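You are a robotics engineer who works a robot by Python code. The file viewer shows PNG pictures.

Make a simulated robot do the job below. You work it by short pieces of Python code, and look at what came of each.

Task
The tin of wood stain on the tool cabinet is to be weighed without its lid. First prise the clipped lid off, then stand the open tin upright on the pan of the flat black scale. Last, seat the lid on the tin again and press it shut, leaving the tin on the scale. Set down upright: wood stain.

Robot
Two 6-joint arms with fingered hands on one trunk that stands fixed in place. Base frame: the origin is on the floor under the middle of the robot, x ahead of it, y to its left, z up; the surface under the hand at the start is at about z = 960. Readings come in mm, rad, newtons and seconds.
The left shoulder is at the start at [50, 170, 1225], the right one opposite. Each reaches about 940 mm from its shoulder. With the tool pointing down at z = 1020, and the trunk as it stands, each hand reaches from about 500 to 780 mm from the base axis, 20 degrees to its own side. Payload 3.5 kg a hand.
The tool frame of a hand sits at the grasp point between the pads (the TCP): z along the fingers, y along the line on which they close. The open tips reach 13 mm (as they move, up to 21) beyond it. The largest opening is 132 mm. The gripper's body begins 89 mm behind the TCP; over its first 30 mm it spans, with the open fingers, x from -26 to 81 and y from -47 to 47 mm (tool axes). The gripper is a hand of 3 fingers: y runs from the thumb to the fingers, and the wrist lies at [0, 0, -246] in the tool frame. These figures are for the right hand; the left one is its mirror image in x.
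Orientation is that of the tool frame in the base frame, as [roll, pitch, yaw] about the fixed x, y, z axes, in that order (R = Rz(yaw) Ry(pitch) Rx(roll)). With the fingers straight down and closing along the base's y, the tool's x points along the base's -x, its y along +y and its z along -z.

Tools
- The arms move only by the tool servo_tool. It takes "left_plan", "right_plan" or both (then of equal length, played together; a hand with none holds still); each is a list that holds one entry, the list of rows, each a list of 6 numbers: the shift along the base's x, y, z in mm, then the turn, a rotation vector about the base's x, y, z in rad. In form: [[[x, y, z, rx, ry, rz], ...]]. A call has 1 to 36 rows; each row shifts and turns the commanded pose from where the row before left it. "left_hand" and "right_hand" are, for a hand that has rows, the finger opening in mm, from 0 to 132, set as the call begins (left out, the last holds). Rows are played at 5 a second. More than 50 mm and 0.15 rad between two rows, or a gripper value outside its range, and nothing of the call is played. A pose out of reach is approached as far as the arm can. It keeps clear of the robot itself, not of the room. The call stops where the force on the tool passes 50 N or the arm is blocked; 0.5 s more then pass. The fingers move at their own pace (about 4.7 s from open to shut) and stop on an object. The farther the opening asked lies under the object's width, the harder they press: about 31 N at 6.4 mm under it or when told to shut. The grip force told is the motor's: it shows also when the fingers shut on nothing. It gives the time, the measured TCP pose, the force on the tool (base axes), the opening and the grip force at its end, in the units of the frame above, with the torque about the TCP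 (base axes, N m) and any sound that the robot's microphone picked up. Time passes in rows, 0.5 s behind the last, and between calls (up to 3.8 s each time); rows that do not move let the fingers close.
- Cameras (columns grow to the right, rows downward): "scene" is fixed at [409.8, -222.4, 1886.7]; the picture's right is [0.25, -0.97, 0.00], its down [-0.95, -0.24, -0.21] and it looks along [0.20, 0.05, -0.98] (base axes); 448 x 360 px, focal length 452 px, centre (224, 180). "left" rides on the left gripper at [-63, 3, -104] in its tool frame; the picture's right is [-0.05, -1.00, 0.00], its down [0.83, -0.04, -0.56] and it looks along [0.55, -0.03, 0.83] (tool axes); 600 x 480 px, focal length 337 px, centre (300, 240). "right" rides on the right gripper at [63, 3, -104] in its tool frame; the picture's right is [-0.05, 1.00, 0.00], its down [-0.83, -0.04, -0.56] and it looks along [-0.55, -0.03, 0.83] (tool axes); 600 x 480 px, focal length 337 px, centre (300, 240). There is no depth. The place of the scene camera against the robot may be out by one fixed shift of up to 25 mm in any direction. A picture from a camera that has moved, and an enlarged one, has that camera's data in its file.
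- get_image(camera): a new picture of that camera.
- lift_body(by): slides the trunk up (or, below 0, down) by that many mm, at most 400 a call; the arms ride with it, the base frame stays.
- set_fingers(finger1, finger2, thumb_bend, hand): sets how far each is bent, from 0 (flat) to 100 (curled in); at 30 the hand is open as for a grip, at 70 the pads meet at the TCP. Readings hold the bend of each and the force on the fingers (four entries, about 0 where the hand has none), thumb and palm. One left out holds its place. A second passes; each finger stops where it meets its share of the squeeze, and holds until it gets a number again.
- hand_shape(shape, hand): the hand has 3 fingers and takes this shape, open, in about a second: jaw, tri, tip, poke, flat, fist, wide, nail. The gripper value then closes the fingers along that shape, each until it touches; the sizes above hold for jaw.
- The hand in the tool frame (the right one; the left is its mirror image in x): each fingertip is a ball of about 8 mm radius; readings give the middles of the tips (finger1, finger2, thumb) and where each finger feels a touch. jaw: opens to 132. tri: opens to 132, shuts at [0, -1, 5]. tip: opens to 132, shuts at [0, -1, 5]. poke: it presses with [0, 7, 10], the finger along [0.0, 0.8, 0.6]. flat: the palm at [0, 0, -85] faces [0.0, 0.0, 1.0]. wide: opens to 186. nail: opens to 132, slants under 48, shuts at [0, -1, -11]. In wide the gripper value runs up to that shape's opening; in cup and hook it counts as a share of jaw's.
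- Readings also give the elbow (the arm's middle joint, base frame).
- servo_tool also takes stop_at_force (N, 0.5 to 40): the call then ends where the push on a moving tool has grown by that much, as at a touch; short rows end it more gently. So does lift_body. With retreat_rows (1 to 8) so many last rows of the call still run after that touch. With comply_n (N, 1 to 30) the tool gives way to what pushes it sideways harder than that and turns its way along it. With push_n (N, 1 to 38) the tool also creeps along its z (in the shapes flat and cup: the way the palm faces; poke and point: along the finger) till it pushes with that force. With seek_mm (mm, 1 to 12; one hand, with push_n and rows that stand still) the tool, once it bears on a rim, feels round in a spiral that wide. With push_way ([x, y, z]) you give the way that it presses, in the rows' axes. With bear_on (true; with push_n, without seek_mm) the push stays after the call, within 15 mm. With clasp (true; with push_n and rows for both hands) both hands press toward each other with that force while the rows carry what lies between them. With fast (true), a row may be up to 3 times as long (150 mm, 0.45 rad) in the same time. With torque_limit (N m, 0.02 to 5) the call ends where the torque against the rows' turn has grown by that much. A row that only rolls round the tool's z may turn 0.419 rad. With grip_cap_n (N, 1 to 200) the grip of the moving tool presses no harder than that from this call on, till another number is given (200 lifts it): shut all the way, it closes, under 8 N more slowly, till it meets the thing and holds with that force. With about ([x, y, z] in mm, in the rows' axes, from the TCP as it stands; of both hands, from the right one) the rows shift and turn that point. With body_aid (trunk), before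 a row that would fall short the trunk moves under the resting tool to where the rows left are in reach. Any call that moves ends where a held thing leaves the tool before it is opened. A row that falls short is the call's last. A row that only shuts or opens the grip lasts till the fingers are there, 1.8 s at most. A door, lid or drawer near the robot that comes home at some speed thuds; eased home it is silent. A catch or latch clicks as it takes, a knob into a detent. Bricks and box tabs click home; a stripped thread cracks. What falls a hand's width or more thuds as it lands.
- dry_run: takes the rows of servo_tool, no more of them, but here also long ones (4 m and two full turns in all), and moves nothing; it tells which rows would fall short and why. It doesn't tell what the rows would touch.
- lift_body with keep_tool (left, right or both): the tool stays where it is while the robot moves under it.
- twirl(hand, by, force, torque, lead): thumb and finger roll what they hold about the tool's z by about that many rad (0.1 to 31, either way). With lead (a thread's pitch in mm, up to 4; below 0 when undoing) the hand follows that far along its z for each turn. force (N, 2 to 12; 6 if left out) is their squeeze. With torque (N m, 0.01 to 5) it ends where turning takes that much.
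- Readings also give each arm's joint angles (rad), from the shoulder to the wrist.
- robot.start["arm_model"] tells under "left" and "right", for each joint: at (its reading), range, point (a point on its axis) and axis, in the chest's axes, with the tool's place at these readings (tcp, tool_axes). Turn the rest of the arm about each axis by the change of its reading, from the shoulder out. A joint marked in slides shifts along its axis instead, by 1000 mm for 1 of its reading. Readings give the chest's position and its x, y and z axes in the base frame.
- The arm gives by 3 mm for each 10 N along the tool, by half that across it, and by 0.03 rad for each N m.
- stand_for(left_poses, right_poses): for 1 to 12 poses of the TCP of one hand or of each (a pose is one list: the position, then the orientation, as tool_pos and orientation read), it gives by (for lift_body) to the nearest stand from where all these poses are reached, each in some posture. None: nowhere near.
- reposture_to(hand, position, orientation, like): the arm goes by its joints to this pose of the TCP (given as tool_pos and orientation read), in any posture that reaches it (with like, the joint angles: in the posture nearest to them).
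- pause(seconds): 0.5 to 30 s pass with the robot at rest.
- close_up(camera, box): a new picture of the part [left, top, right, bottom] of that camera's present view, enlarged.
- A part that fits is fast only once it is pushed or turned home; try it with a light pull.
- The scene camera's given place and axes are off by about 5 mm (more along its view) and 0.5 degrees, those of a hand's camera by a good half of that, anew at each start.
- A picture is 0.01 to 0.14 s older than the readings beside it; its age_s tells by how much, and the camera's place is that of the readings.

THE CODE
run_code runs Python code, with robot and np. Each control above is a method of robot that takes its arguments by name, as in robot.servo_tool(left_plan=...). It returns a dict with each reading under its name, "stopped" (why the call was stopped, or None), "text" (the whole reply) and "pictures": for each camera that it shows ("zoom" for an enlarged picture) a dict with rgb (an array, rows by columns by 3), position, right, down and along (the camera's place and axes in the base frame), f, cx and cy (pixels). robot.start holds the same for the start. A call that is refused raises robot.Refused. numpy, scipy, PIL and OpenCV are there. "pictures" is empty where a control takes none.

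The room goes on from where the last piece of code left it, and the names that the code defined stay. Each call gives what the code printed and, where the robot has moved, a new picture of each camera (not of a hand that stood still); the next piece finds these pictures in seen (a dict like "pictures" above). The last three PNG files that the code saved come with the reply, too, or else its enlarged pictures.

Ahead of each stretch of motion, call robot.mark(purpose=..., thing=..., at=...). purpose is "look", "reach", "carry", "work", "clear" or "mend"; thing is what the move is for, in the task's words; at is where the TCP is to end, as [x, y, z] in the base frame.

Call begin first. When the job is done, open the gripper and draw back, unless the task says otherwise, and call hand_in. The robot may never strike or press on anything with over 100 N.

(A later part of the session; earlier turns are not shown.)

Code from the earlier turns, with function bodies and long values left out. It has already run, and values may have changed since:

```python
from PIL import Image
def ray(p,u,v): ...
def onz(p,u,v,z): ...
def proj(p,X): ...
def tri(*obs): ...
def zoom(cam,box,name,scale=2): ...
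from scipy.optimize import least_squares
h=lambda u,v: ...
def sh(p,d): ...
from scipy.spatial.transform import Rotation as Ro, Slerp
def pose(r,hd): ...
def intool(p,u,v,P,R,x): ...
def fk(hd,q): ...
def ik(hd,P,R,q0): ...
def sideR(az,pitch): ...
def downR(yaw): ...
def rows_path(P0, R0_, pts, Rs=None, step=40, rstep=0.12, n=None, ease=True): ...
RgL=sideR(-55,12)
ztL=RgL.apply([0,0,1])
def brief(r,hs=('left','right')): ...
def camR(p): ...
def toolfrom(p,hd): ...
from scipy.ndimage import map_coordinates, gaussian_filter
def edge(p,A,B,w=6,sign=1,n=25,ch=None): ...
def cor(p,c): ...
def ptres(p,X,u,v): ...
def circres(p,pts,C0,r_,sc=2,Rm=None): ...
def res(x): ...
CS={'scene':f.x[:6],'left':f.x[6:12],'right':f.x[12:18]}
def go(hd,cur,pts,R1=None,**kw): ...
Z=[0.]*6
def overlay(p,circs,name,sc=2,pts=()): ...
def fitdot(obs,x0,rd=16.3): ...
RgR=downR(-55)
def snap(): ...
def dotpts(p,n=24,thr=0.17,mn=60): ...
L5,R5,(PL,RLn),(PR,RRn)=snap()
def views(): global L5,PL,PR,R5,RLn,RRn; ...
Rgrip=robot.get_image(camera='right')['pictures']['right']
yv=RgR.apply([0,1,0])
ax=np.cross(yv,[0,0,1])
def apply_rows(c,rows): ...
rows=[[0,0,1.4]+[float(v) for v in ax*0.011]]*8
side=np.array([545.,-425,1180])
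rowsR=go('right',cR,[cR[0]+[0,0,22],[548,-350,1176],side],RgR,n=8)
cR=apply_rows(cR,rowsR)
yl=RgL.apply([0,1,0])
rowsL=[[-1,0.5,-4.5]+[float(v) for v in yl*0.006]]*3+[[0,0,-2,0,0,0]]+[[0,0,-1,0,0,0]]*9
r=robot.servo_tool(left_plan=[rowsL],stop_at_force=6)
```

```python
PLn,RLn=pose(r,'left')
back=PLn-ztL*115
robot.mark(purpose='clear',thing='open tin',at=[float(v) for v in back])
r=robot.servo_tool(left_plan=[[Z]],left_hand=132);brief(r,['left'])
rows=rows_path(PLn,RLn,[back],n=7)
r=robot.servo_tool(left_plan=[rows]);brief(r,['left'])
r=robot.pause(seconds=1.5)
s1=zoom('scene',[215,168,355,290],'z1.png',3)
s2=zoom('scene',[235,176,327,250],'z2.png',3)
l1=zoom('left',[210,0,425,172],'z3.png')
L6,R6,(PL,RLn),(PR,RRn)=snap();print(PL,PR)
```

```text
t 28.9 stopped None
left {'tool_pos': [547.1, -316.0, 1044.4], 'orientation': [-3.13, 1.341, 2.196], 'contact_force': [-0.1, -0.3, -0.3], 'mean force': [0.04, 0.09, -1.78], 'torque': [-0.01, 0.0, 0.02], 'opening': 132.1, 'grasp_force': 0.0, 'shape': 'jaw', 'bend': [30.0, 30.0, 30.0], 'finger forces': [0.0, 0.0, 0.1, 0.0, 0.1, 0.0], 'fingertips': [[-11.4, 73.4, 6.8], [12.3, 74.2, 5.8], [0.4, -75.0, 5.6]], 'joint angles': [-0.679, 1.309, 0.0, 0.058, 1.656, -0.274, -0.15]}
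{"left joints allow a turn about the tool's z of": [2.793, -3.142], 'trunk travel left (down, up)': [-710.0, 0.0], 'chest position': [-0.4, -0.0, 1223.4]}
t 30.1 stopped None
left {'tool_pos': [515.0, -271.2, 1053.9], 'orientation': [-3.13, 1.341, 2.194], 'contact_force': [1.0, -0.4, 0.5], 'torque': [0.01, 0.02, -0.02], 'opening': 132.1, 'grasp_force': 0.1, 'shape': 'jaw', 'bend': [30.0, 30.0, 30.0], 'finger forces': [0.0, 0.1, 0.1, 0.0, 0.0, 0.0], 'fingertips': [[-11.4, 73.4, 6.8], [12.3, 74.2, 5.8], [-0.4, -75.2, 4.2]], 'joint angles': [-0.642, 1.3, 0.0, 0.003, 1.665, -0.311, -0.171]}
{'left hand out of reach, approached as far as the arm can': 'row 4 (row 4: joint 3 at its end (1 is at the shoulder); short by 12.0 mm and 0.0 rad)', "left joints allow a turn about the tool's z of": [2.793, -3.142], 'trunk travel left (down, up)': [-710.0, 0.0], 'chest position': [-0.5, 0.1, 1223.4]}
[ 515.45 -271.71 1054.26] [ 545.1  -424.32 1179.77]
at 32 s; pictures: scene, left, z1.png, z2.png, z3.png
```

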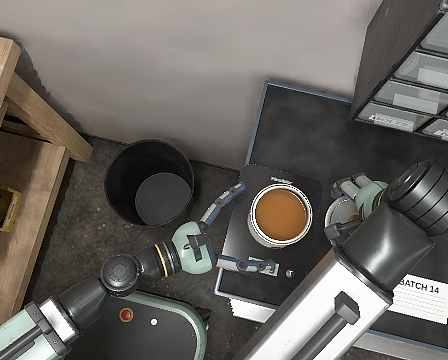

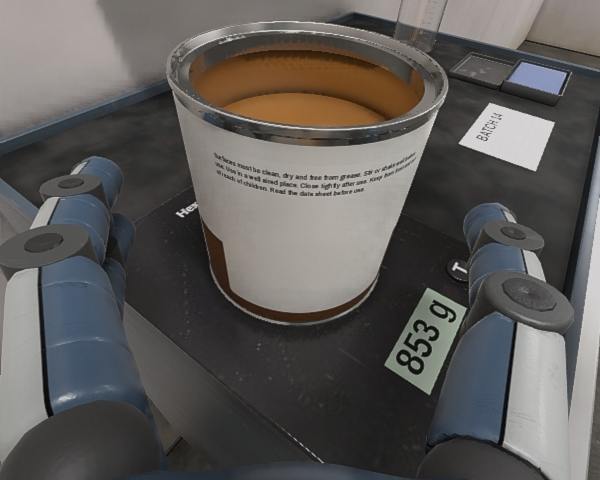

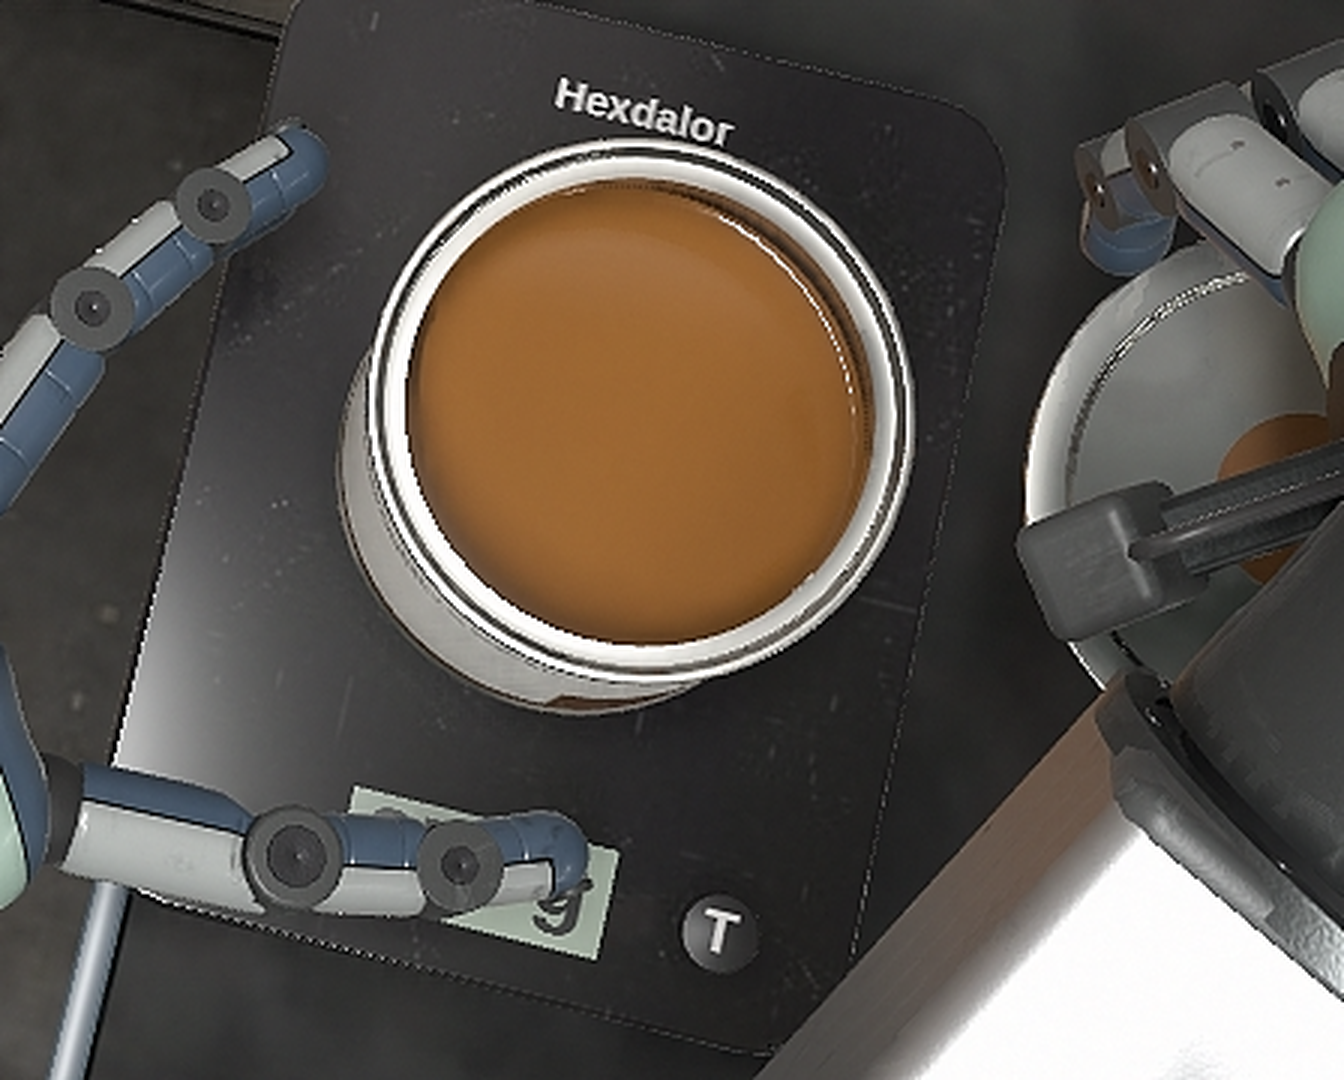

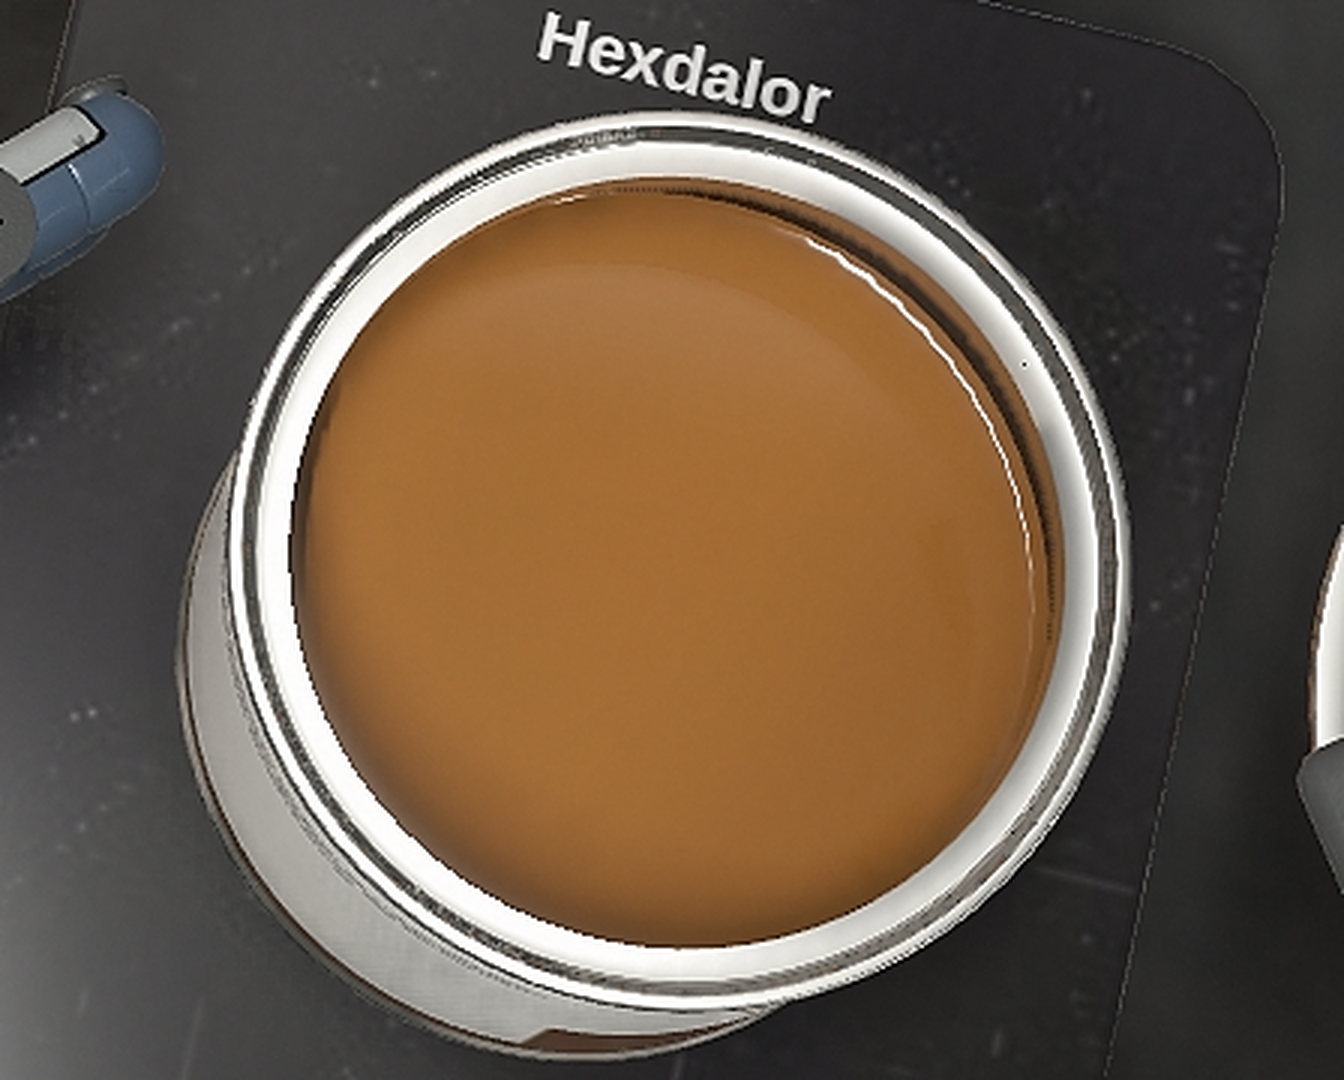

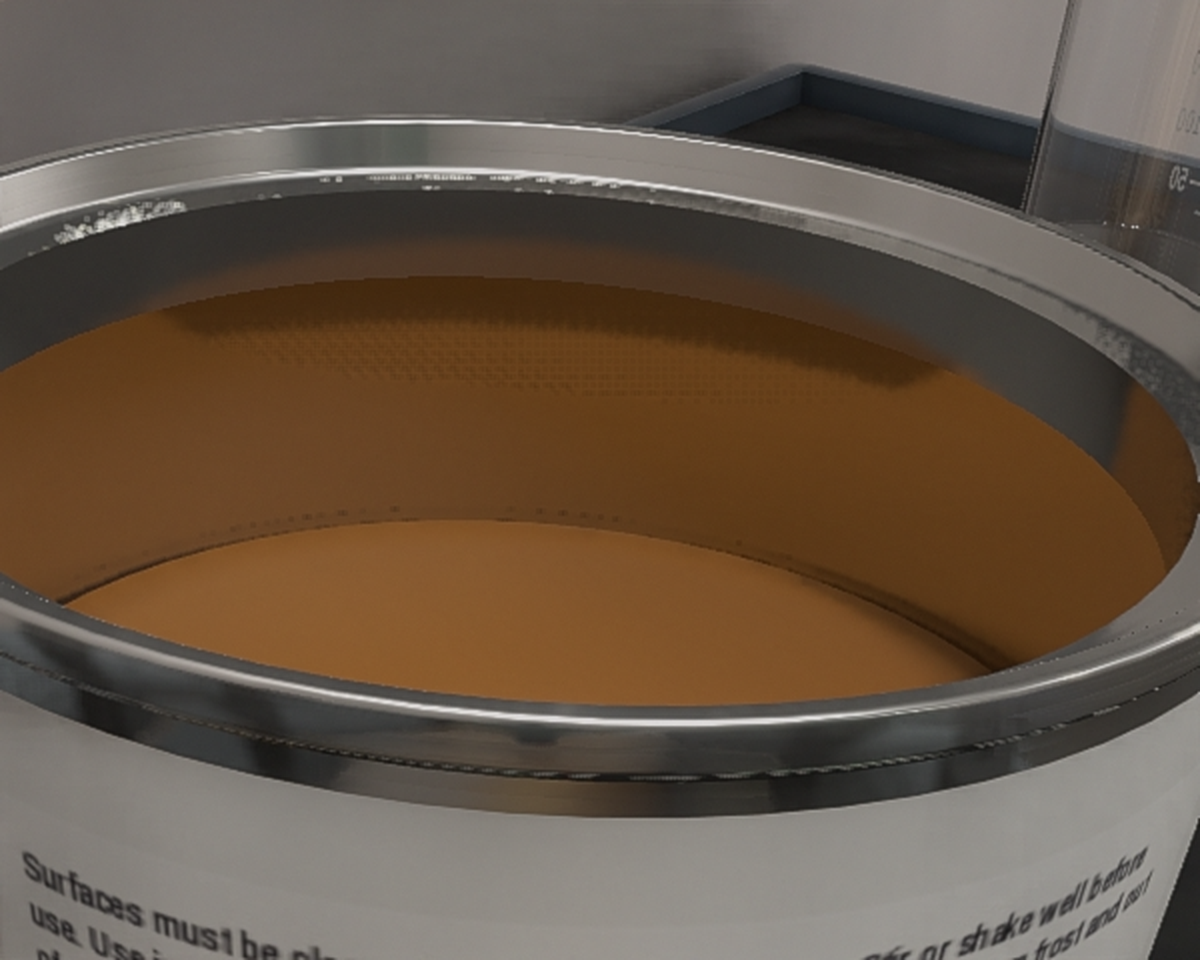

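```python
def refine(p,C0,r_,Rm=None,w=6,n=60,rng=None,minc=2):
    g=[gaussian_filter(p['rgb'][...,i].astype(float),0.7) for i in range(3)]
    a=np.linspace(0,2*np.pi,n,endpoint=False);out=[]
    def P(a,rr):
        X=np.c_[rr*np.cos(a),rr*np.sin(a),a*0]
        return proj(p,(X if Rm is None else Rm.apply(X))+C0)
    A=P(a,r_);B=P(a+0.01,r_)
    for c_,b_ in zip(A,B):
        if not(8<c_[0]<g[0].shape[1]-8 and 8<c_[1]<g[0].shape[0]-8):continue
        t=(b_-c_)/np.linalg.norm(b_-c_);nn=np.array([-t[1],t[0]]);o=np.arange(-w,w,0.1)
        gr=sum(np.gradient(sum(map_coordinates(gg,[c_[1]-.5+o*nn[1]+k*t[1],c_[0]-.5+o*nn[0]+k*t[0]],order=1) for k in(-1,0,1))/3)**2 for gg in g)**.5*10
        gr=gaussian_filter(gr,5);i=np.argmax(gr)
        if gr[i]>minc:out.append(c_+o[i]*nn)
    return np.array(out)
# tin
rim_s2=[(229,540),(1131,580),(680,110),(690,1011)]
mouth_s=dotpts(s2,n=40)[0]
cs2=cor(s2,CS['scene']);cl=cor(L6,CS['left'])
rim_l6=[(166.5,66),(448,85),(290,21.5)]
def f(x):return np.r_[circres(cs2,rim_s2,x[:3],x[3],3),circres(cl,rim_l6,x[:3],x[3],1),circres(cor(l1,CS['left']),[(400,116),(640,722),(1000,692),(200,683),(1000,197)],x[:3],x[3]),circres(cs2,mouth_s,x[:3]-[0,0,4],x[4],1)*0.4]
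s=least_squares(f,[545,-313,1095,54.3,46.5]);print(s.x,s.fun[:12]);Tin=s.x[:3]
def f(x):return np.r_[circres(cs2,rim_s2,np.r_[x[:2],1095],x[2],3),circres(cs2,mouth_s,np.r_[x[:2],1091],x[3],1)*0.4]
print('scene only',least_squares(f,[545,-313,54.3,46.5]).x)
# lid in hand
zz=robot.close_up(camera='right',box=[130,45,470,317])['pictures']['zoom'];cz=cor(zz,CS['right'])
C=PR+RRn.apply([1.5,0.3,3.3]);Rm=Ro.identity();rl=49.7
for w in (10,4,3):
    pts=refine(cz,C,rl,Rm,w=w);dp=dotpts(zz,n=30,mn=35)[0] if False else refine(cz,C+Rm.apply([0,0,-1.2]),16.1,Rm,w=w,n=30)
    def f(x):
        Rm=Ro.from_rotvec([x[3],x[4],0]);return np.r_[circres(cz,pts,x[:3],rl,1,Rm),circres(cz,dp,x[:3]+Rm.apply([0,0,x[5]]),x[6],1,Rm)]
    s=least_squares(f,np.r_[C,0.001,0.001,-1.2,16.1],loss='soft_l1',f_scale=0.1,x_scale=[1,1,1,.02,.02,1,1]);C=s.x[:3];Rm=Ro.from_rotvec([s.x[3],s.x[4],0])
    print(RRn.inv().apply(C-PR),'tilt mrad (tool axes)',RRn.inv().apply([s.x[3],s.x[4],0])*1000,s.x[5:],np.median(abs(s.fun)))
print('hand tilt',RRn.inv().apply((RRn*RgR.inv()).as_rotvec())*1000)
overlay(cz,[(C,rl,(255,0,0),Rm)],'z1.png')
overlay(cor(R6,CS['right']),[(Tin,54.3,(0,255,0))],'z2.png')
Image.fromarray(np.dstack([Rgrip['rgb'].mean(2),R6['rgb'].mean(2),R6['rgb'].mean(2)]).astype(np.uint8)).resize((1200,960),Image.LANCZOS).save('z3.png')
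```

```text
[ 544.37 -313.86 1094.65   54.18   46.08] [ 0.21 -0.61  0.01  0.   -0.48  0.33 -0.34 -0.   -0.07  0.04  0.71  0.81]
scene only [ 544.48 -313.76   54.06   46.06]
[1.75 0.12 4.03] tilt mrad (tool axes) [ 12.77 -11.51   0.03] [-1.44 16.32] 0.07891103381550166
[1.76 0.12 3.99] tilt mrad (tool axes) [ 12.95 -11.19   0.03] [-1.46 16.32] 0.06188167440837
[1.76 0.12 3.98] tilt mrad (tool axes) [ 12.82 -11.06   0.02] [-1.47 16.32] 0.06287287392398269
hand tilt [ 1.1   1.   -0.29]
at 32 s; pictures: z1.png, z2.png, z3.png
```

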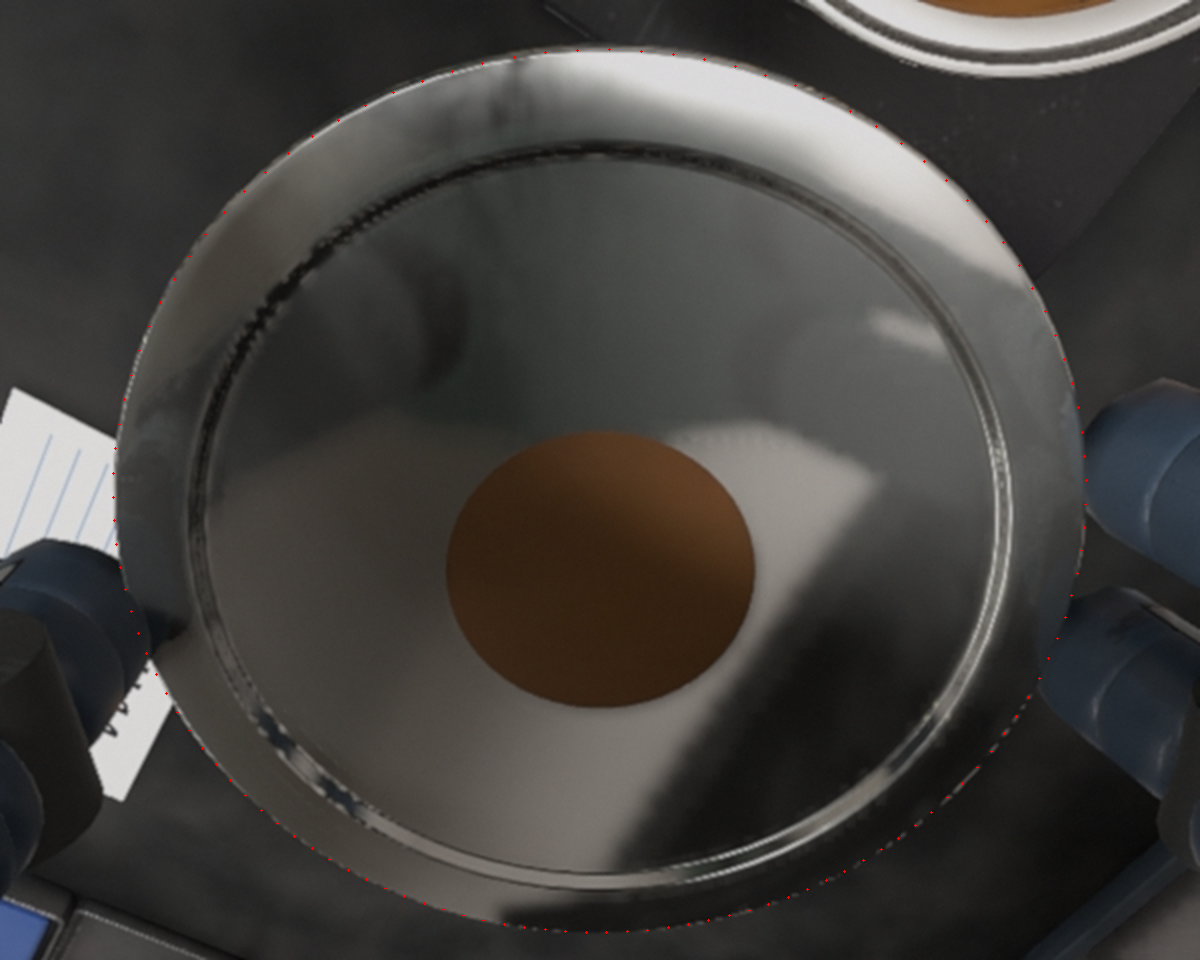

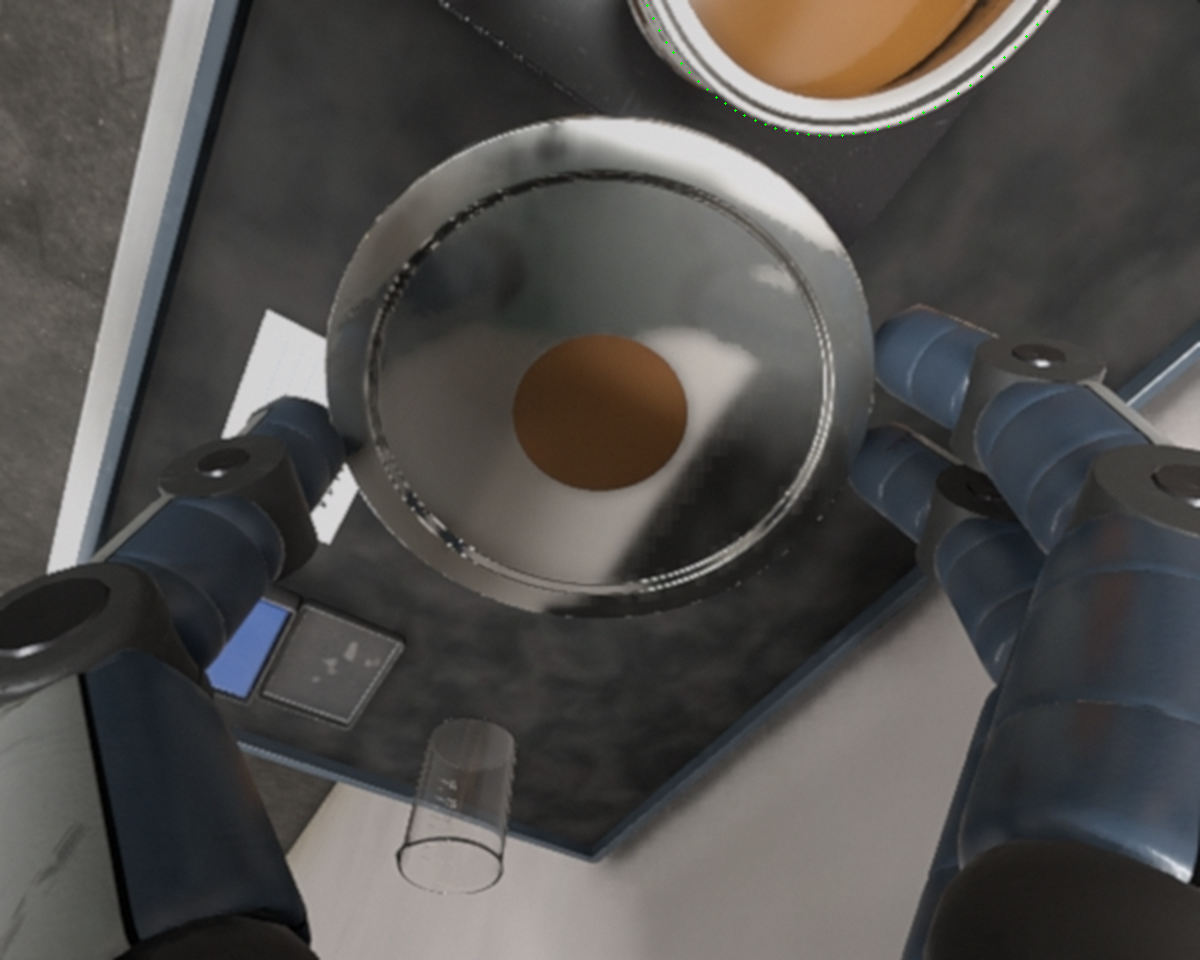

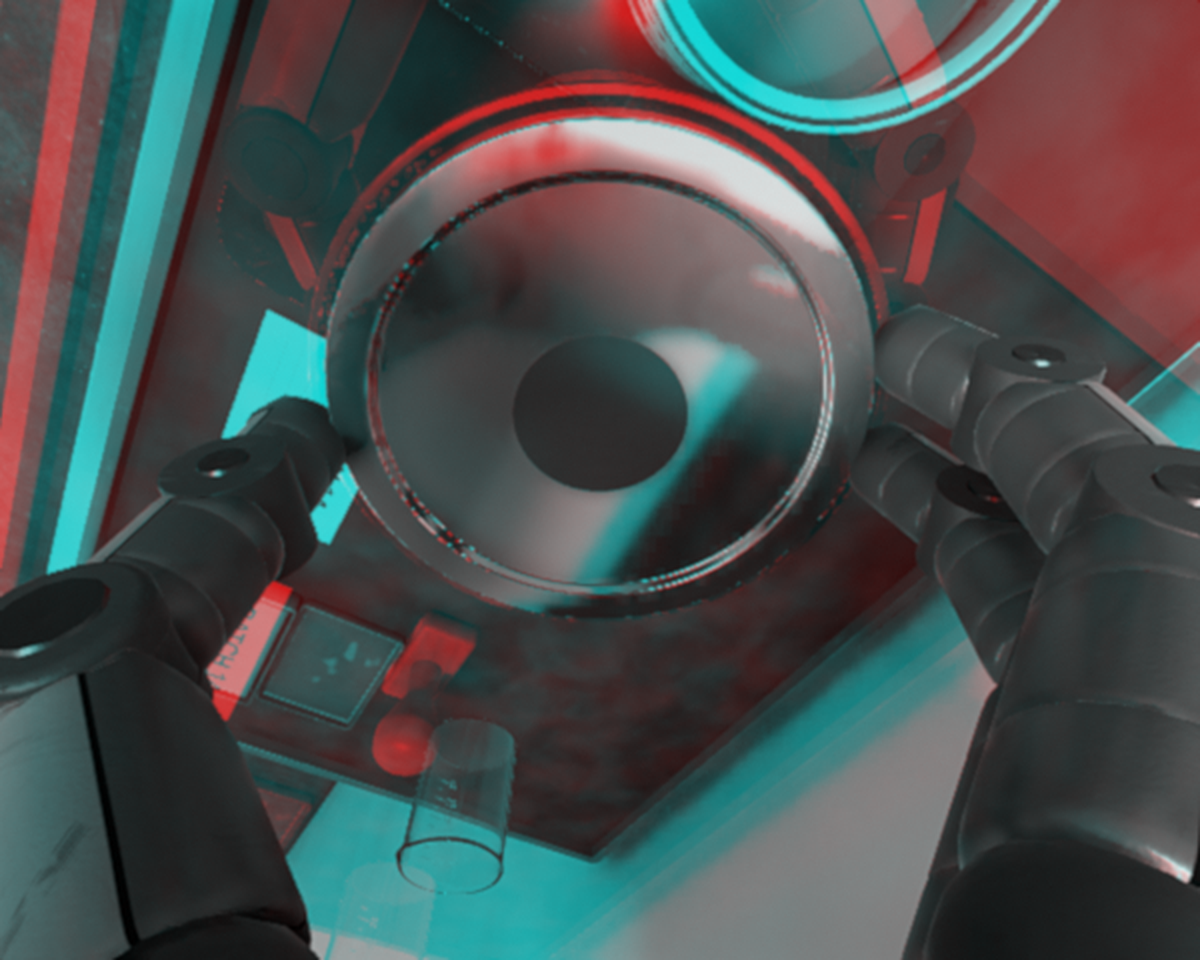

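```python
LidInR=np.array([1.7,0.15,3.8])
Rseat=RgR*Ro.from_rotvec([-0.005,0.017,0])
seat=Tin+[0,0,4.2]-Rseat.apply(LidInR);print(seat,cR[0],PR)
hov=seat+[0,0,11]
rows=go('right',cR,[[545,-345,1160],hov+[0,-2,18],hov],Rseat,n=10)
robot.mark(purpose='carry',thing='lid',at=[float(v) for v in seat])
r=robot.servo_tool(right_plan=[rows]);cR=apply_rows(cR,rows);brief(r,['right'])
L7,R7,(PL,RLn),(PR,RRn)=snap();print(PL,PR)
C=PR+RRn.apply(LidInR);print(C-Tin)
l2=robot.close_up(camera='left',box=[130,0,490,288])['pictures']['zoom']
overlay(cor(l2,CS['left']),[(Tin,54.2,(0,255,0)),(C,49.7,(255,0,0))],'z1.png')
zz=robot.close_up(camera='right',box=[130,30,470,302])['pictures']['zoom']
overlay(cor(zz,CS['right']),[(Tin,54.2,(0,255,0)),(C,49.7,(255,0,0))],'z2.png')
```

```text
[ 545.24 -315.4  1102.62] [ 545. -425. 1180.] [ 545.1  -424.32 1179.77]
t 34.3 stopped None
right {'tool_pos': [543.1, -314.9, 1114.8], 'orientation': [3.138, -0.016, 2.182], 'contact_force': [1.2, 0.1, -0.6], 'torque': [-0.01, -0.02, 0.01], 'opening': 92.6, 'grasp_force': 31.3, 'shape': 'jaw', 'bend': [41.0, 42.0, 42.0], 'finger forces': [15.0, 14.4, 0.0, 0.0, 29.1, 0.1], 'fingertips': [[12.0, 56.0, 4.3], [-11.9, 55.5, 6.4], [-0.7, -56.7, 4.6]], 'touch': [[10.7, 51.1, 4.9], [-9.8, 49.7, 5.7], [0.2, -51.8, 4.1]], 'joint angles': [0.29, 1.829, 0.0, 0.113, 0.012, -1.84, -0.897]}
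{"right joints allow a turn about the tool's z of": [3.84, -2.094], 'trunk travel left (down, up)': [-710.0, 0.0], 'chest position': [-0.4, 0.2, 1223.4]}
[ 515.45 -271.52 1054.27] [ 543.66 -315.7  1114.07]
[-1.58 -0.31 15.65]
at 34 s; pictures: scene, right, z1.png, z2.png
```

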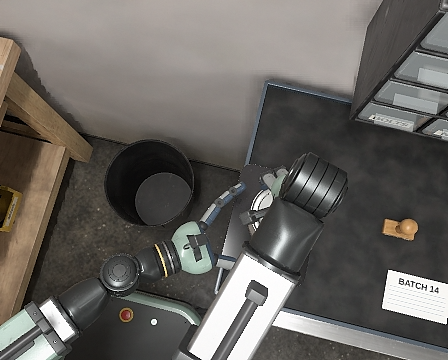

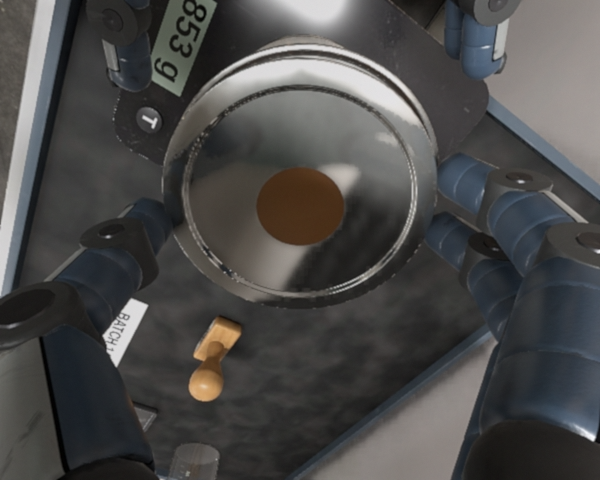

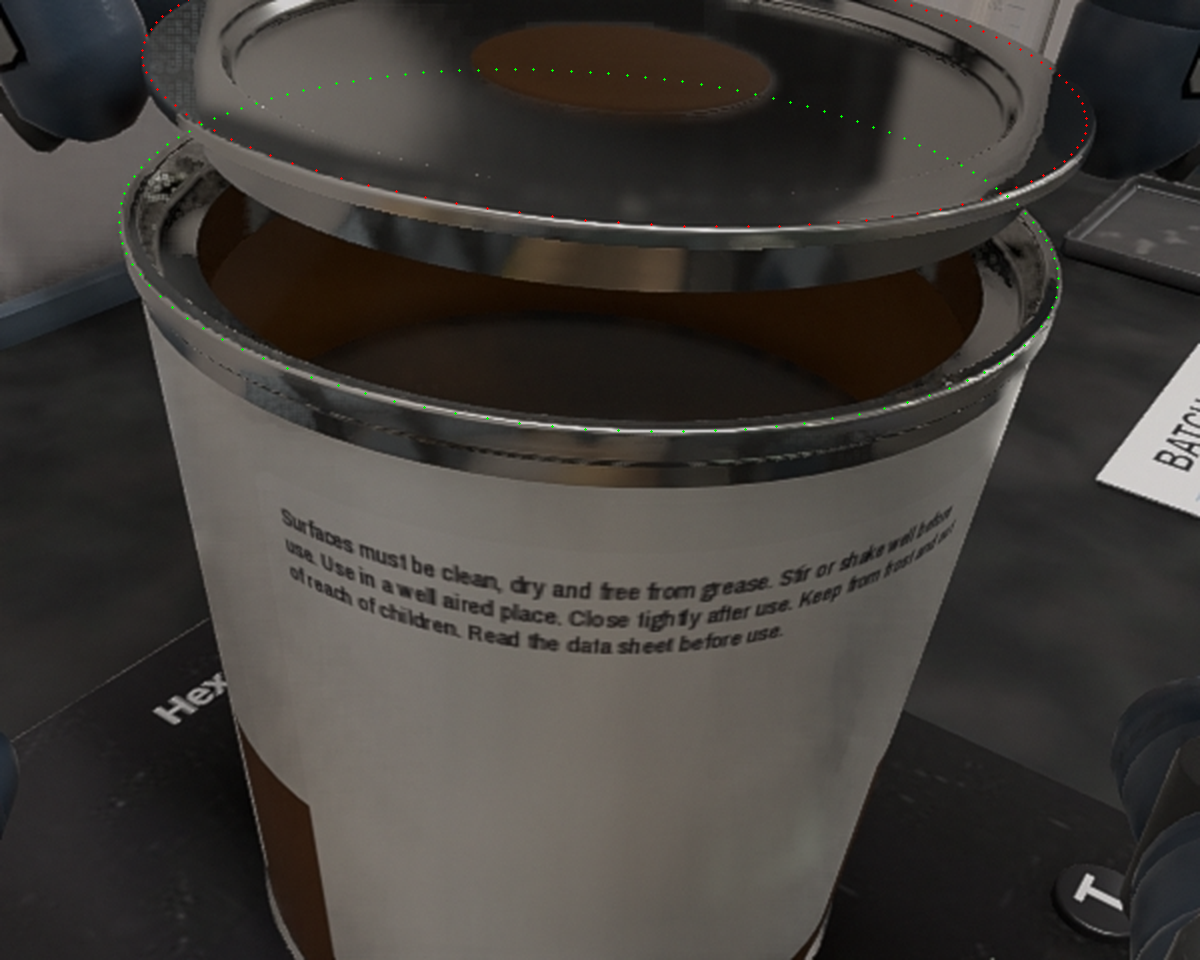

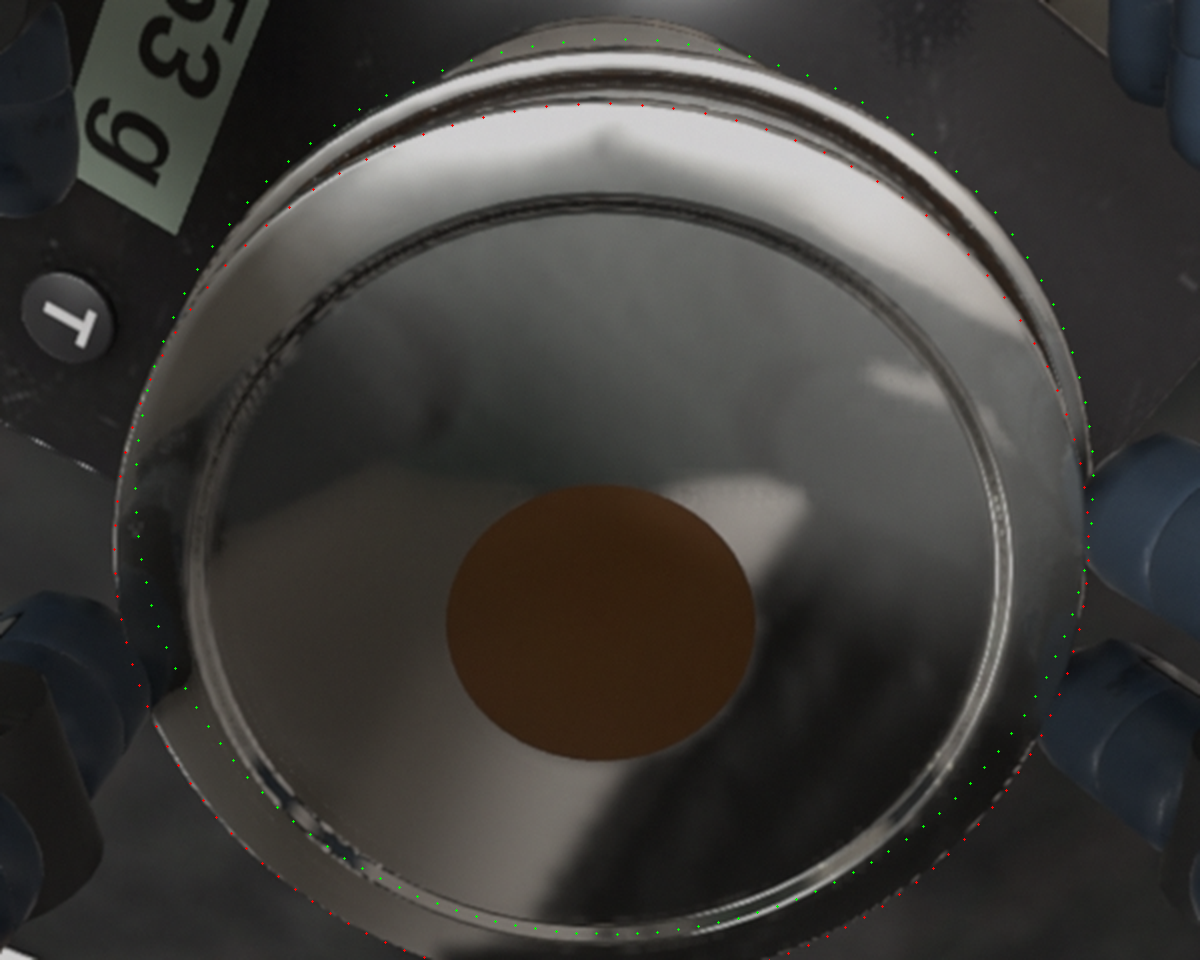

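```python
rows=[[1.2,-0.1,-1.5,0,0,0],[0.8,-0.1,-2,0,0,0],[0,0,-2,0,0,0],[0,0,-1.5,0,0,0]]+[[0,0,-1,0,0,0]]*7
r=robot.servo_tool(right_plan=[rows],stop_at_force=4);brief(r,['right'])
def check():
    global PR,RRn
    L7,R7,(PL,RLn),(PR,RRn)=snap()
    C=PR+RRn.apply(LidInR);print(PR,C-Tin)
    l2=robot.close_up(camera='left',box=[130,0,490,288])['pictures']['zoom']
    overlay(cor(l2,CS['left']),[(Tin,54.2,(0,255,0)),(Tin+[0,0,4.4],49.6,(255,0,0))],'z1.png')
    zoom('right',[100,0,500,320],'z2.png')
    Image.fromarray(L7['rgb']).save('z3.png')
check()
```

```text
t 36.6 stopped None
right {'tool_pos': [545.3, -315.5, 1104.5], 'orientation': [3.136, -0.016, 2.182], 'contact_force': [0.3, -1.9, 2.3], 'torque': [0.01, -0.04, 0.0], 'opening': 92.6, 'grasp_force': 30.7, 'shape': 'jaw', 'bend': [41.0, 42.0, 42.0], 'finger forces': [14.9, 14.6, 0.1, 0.0, 29.4, 0.1], 'fingertips': [[12.0, 56.0, 4.3], [-11.9, 55.5, 6.4], [-0.7, -56.7, 4.6]], 'touch': [[11.5, 51.7, 4.3], [-10.1, 50.0, 5.6], [-0.1, -52.3, 3.9]], 'joint angles': [0.29, 1.81, 0.0, 0.113, 0.014, -1.819, -0.895]}
{"right joints allow a turn about the tool's z of": [3.84, -2.094], 'trunk travel left (down, up)': [-710.0, 0.0], 'chest position': [-0.6, 0.2, 1223.5]}
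[ 546.71 -314.7  1102.39] [1.46 0.69 3.97]
at 37 s; pictures: scene, right, z1.png, z2.png, z3.png
```

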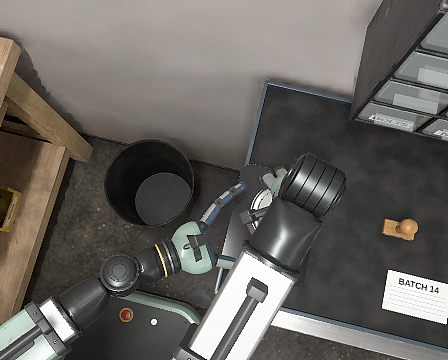

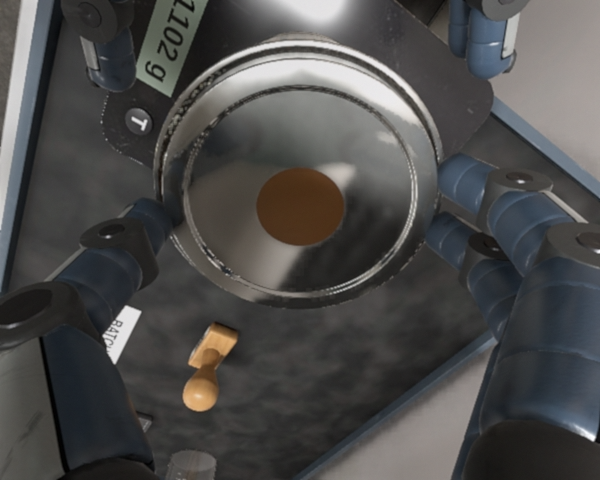

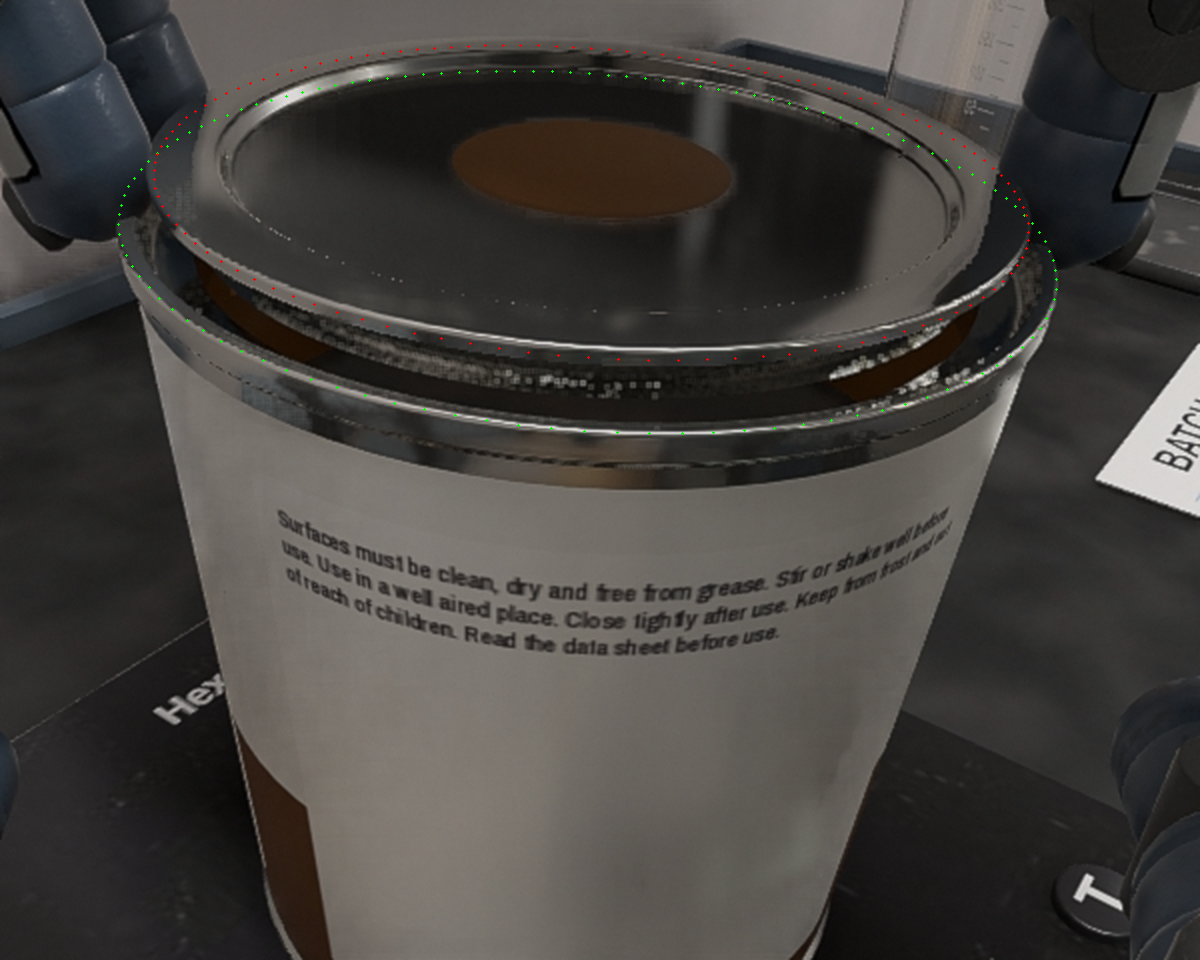

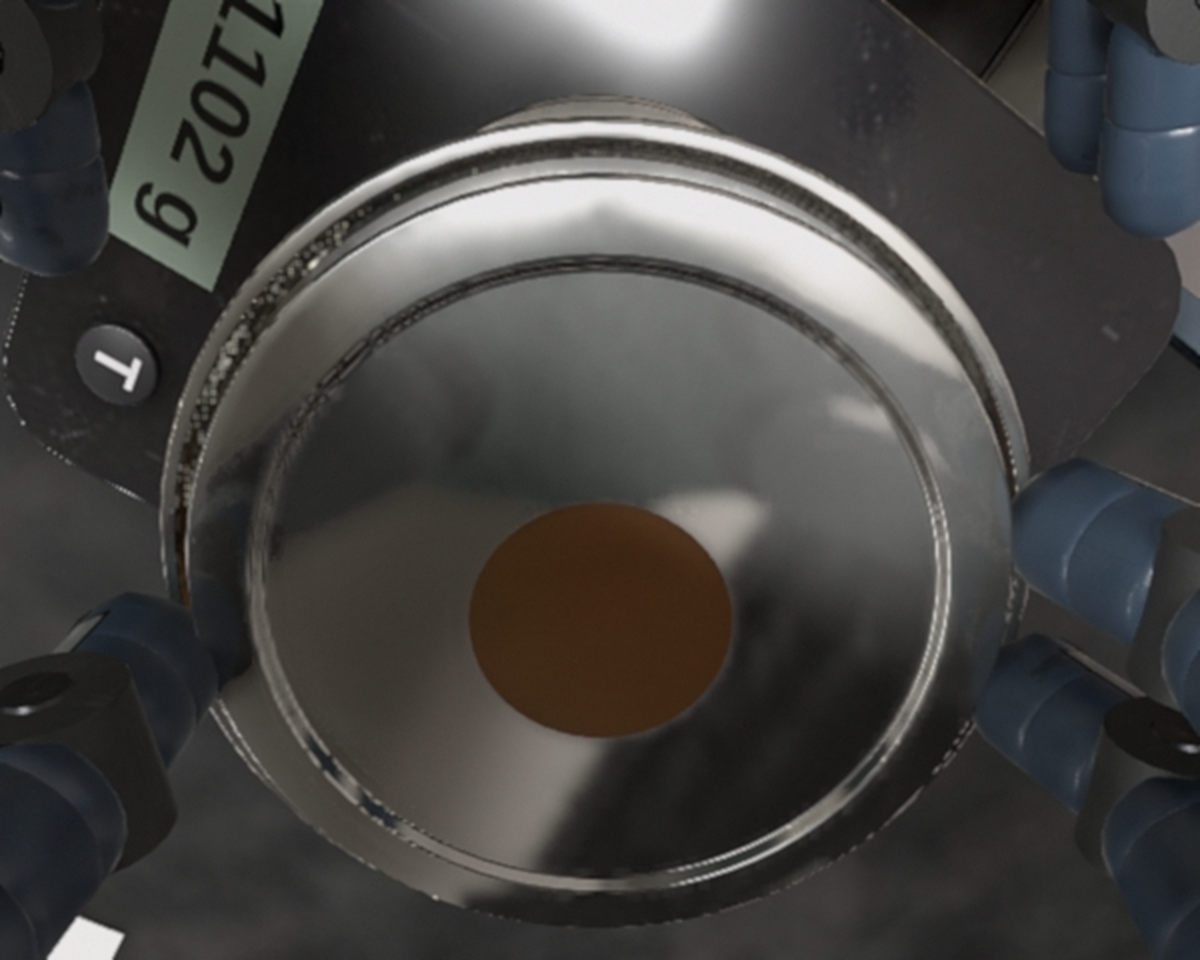

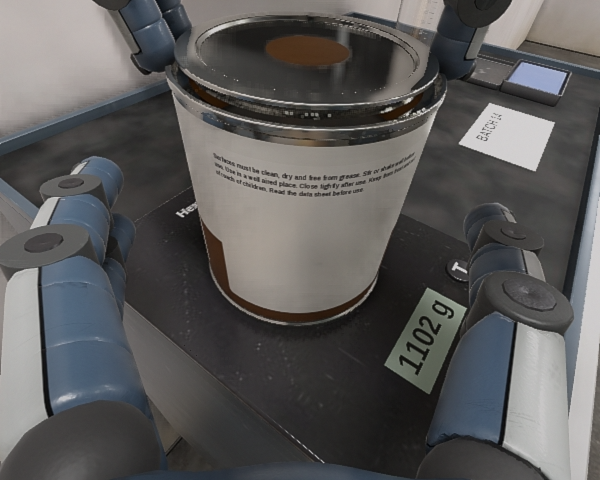

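```python
robot.mark(purpose='work',thing='lid',at=[545.5,-315.3,1101.5])
r=robot.servo_tool(right_plan=[[[-0.3,-0.4,0,0,0,0]]+[Z]*6],push_n=25);brief(r,['right'])
check()
```

```text
t 38.2 stopped None
right {'tool_pos': [545.5, -315.2, 1102.6], 'orientation': [3.134, -0.01, 2.182], 'contact_force': [1.3, -0.3, 23.9], 'mean force': [1.47, -1.33, 21.28], 'torque': [0.0, -0.01, -0.01], 'opening': 92.6, 'grasp_force': 30.6, 'shape': 'jaw', 'bend': [41.0, 42.0, 42.0], 'finger forces': [16.4, 16.5, 0.1, 0.0, 32.6, 0.1], 'fingertips': [[12.0, 56.0, 4.3], [-11.8, 55.1, 4.9], [-0.7, -56.7, 4.6]], 'touch': [[11.1, 51.2, 5.2], [-10.5, 49.7, 6.4], [-0.3, -52.0, 4.0]], 'joint angles': [0.29, 1.805, 0.0, 0.113, 0.012, -1.81, -0.897]}
{"right joints allow a turn about the tool's z of": [3.84, -2.094], 'trunk travel left (down, up)': [-710.0, 0.0], 'chest position': [-1.2, 1.0, 1224.6]}
[ 546.38 -315.01 1101.93] [1.16 0.37 3.51]
at 38 s; pictures: scene, z1.png, z2.png, z3.png
```

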